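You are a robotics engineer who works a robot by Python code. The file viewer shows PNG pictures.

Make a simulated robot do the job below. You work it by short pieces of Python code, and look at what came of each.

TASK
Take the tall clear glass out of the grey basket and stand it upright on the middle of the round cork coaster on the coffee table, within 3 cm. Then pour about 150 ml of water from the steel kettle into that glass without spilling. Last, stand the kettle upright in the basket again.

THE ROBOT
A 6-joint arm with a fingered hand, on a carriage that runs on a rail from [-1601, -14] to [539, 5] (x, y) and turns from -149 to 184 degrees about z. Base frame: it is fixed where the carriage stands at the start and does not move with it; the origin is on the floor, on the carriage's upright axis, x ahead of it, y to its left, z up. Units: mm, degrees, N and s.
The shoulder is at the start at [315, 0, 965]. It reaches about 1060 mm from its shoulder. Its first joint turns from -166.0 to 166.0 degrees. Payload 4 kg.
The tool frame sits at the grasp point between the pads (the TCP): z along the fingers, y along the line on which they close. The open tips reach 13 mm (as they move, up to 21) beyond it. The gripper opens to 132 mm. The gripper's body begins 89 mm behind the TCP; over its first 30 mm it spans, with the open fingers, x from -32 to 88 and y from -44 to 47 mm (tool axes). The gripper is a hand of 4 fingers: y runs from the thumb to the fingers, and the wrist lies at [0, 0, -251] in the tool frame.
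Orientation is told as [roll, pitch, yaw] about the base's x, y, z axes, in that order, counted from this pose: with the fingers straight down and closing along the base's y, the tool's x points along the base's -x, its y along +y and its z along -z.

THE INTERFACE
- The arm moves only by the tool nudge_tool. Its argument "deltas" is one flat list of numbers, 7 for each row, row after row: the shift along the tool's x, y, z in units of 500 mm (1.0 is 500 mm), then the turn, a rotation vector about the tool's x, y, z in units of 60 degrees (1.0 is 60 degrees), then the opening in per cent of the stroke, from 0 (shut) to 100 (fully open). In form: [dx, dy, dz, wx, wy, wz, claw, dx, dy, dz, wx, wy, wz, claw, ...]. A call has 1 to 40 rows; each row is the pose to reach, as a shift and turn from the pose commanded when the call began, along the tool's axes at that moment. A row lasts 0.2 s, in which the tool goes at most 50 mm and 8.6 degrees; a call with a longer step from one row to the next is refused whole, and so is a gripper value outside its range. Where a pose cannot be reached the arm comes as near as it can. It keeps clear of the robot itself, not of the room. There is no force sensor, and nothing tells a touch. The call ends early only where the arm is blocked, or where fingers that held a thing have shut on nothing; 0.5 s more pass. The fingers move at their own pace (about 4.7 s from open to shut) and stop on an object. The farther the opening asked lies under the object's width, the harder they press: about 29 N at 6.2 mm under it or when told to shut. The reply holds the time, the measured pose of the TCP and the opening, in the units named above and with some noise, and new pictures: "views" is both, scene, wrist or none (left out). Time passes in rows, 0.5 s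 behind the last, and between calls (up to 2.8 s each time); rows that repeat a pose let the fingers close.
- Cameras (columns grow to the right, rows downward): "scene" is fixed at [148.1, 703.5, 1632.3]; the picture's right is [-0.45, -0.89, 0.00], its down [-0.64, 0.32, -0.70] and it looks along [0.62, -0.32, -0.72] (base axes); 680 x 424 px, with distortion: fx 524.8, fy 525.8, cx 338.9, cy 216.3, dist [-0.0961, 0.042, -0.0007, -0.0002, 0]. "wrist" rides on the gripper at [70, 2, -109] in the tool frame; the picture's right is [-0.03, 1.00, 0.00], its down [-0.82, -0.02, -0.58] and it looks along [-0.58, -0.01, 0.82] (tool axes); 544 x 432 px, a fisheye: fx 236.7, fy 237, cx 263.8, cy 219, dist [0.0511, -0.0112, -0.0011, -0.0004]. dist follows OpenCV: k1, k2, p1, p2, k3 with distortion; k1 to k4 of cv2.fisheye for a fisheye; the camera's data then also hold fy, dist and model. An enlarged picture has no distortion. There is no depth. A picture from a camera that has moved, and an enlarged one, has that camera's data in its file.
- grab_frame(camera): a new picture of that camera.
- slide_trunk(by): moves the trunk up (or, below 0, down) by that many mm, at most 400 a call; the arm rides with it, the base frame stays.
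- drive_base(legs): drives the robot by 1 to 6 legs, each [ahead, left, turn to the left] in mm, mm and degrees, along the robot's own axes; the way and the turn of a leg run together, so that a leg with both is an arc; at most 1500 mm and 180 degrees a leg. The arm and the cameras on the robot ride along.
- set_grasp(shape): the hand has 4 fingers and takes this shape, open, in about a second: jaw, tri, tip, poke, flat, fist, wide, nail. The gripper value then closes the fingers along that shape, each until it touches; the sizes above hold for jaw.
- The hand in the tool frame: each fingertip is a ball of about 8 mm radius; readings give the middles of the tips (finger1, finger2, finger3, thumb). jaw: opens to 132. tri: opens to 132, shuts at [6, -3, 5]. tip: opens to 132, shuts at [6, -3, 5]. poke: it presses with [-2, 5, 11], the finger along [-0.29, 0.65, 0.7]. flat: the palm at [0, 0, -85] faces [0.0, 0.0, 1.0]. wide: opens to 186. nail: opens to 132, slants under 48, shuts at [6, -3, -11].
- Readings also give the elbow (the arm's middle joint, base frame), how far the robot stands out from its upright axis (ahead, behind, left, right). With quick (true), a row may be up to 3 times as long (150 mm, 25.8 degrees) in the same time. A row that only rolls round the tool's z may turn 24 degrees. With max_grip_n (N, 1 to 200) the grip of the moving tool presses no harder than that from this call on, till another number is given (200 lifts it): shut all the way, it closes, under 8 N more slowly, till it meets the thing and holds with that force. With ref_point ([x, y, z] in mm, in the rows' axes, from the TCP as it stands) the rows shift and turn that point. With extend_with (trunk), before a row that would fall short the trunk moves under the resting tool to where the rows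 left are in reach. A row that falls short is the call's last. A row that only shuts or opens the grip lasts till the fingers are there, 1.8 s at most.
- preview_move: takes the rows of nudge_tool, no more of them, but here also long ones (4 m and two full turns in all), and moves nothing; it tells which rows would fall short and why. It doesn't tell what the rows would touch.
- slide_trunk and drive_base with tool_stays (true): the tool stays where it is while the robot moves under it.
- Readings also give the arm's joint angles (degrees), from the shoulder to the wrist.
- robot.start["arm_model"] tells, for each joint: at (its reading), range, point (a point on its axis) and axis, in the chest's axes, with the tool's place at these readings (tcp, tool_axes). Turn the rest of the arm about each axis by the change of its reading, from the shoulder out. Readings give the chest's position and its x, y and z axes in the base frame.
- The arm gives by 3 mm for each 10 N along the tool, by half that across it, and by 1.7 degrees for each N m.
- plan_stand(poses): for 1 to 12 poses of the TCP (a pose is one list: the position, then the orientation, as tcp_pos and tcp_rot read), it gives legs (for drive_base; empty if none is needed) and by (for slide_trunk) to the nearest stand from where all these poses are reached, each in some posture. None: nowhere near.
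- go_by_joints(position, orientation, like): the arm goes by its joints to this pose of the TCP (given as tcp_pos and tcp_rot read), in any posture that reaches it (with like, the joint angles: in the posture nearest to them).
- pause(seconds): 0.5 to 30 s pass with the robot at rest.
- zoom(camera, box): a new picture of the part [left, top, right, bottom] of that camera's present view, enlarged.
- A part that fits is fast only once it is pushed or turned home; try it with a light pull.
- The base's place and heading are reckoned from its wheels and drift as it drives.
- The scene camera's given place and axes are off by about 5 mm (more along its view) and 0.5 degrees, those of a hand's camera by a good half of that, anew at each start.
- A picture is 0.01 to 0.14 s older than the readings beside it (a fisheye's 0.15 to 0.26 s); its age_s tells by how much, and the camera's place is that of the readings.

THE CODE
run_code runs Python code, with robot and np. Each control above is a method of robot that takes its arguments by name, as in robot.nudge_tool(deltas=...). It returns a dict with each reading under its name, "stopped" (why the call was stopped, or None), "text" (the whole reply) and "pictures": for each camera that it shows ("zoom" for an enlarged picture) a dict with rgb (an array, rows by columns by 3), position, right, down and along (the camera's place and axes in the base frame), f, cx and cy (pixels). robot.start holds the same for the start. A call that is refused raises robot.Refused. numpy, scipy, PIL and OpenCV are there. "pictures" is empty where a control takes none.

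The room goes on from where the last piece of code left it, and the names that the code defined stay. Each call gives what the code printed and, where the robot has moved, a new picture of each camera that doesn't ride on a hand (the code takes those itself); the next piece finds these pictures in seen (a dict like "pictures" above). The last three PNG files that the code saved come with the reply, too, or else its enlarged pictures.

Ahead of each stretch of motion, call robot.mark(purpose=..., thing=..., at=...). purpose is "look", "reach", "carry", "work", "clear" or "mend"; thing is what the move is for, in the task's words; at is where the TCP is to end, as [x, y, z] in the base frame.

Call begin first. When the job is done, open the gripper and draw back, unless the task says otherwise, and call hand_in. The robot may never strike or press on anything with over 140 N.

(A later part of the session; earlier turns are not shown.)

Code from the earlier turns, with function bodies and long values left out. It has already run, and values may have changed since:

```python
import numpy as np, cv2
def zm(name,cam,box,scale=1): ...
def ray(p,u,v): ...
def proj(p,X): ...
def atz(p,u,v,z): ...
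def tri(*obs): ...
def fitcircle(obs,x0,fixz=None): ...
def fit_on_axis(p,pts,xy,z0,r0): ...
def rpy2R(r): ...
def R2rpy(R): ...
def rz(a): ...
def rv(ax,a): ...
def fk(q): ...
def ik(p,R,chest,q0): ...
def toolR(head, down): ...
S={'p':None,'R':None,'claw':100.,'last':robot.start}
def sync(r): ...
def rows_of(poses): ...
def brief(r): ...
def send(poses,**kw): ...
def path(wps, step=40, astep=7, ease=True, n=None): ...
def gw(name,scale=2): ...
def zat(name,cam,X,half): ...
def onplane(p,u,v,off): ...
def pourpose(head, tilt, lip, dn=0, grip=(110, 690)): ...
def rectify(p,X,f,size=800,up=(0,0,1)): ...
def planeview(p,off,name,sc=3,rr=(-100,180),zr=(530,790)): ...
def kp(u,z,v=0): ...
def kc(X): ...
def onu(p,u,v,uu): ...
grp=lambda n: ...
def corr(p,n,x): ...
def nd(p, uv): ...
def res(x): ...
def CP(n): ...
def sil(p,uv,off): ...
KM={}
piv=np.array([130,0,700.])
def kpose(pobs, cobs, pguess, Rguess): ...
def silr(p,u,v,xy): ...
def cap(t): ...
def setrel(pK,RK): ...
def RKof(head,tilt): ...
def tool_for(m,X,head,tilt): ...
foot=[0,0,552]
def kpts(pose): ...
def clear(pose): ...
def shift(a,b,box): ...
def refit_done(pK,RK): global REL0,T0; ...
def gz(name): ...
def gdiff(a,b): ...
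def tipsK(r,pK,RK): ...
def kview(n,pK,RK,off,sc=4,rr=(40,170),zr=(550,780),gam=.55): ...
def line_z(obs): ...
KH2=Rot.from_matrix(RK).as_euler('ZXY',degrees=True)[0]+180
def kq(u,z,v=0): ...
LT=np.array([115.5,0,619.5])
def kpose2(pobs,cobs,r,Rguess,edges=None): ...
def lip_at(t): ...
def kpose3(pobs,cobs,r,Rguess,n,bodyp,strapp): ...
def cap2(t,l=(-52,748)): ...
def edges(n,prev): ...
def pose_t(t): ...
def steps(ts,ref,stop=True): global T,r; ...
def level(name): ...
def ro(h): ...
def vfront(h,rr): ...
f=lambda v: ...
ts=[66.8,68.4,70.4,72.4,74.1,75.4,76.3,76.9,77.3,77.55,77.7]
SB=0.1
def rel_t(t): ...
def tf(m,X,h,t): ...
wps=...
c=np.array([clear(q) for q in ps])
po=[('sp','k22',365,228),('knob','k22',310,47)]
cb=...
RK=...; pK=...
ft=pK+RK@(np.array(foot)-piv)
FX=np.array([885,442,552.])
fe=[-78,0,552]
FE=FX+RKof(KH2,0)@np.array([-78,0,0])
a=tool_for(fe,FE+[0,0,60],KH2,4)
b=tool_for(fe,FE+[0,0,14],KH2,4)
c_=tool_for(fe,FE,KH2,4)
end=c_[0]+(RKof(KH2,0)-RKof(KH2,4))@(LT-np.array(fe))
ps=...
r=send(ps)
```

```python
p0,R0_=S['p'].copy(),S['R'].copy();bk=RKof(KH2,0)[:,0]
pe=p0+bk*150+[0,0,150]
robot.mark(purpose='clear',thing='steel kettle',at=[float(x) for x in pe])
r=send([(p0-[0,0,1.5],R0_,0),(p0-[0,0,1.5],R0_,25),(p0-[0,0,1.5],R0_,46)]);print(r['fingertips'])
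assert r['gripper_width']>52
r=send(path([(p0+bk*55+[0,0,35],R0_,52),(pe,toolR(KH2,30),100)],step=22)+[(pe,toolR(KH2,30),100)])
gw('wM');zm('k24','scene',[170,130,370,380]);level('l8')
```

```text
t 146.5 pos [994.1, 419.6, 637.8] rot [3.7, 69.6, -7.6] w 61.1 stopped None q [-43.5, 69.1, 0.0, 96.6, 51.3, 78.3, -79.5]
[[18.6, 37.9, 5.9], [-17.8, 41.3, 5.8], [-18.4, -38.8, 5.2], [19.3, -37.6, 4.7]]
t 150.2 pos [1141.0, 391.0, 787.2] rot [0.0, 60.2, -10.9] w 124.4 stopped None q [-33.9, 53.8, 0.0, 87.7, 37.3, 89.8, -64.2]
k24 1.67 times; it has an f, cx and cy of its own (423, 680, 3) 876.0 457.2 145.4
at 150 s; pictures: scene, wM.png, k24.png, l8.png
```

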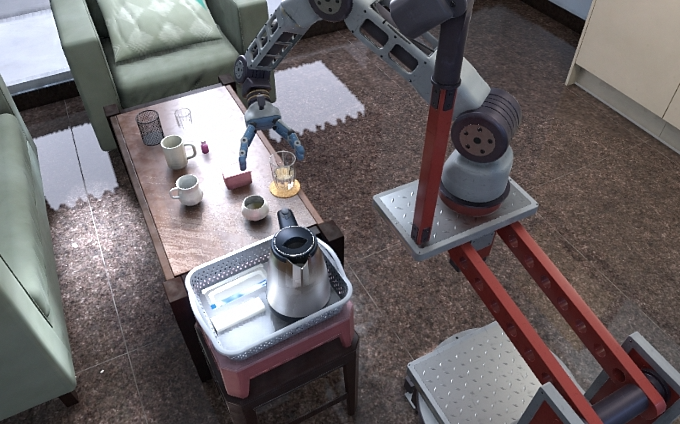

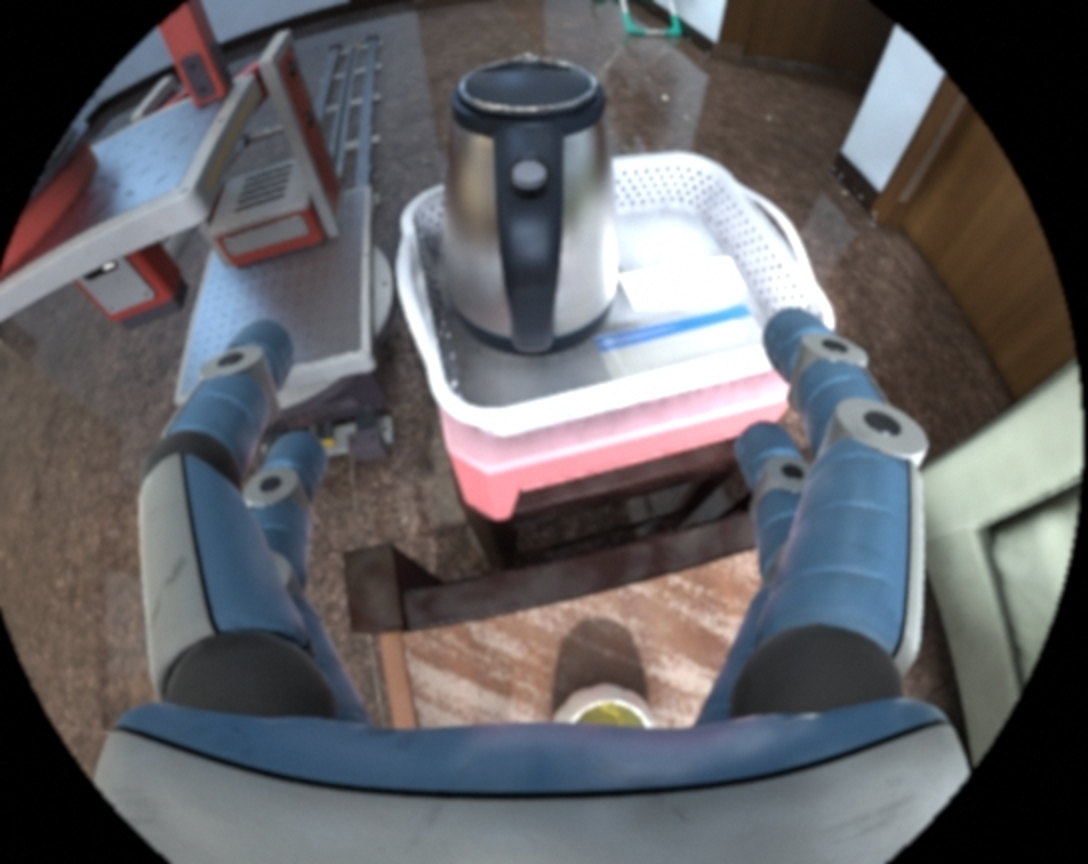

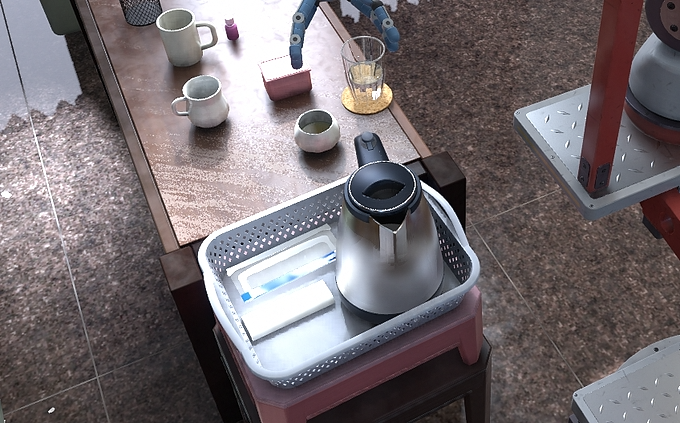

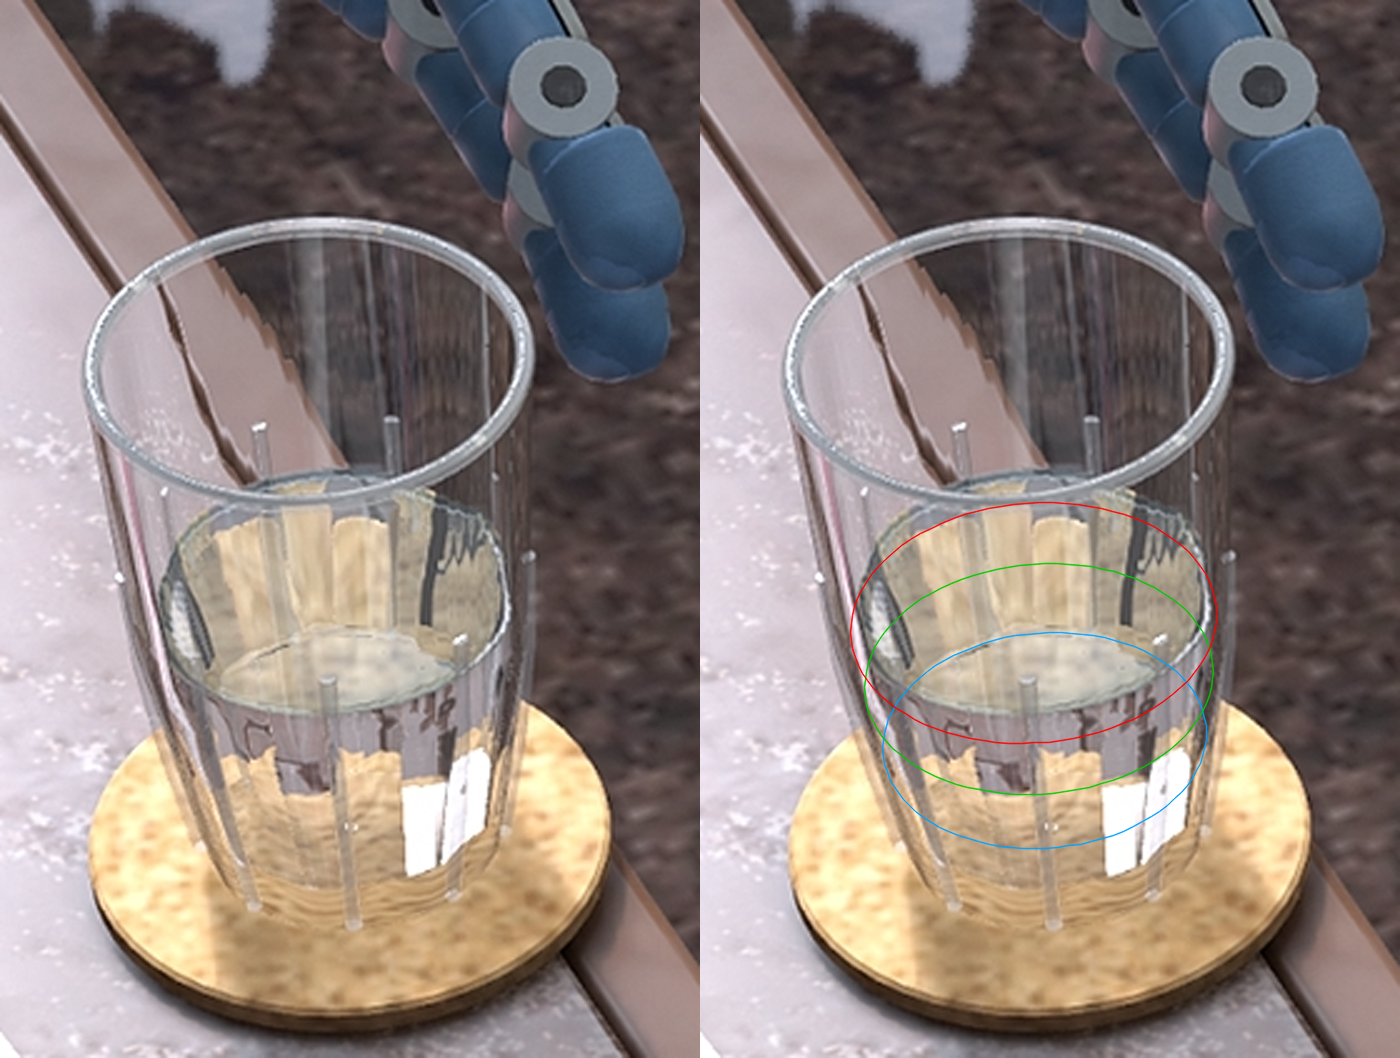

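Request:
hand_in()

```text
Handed in.
```

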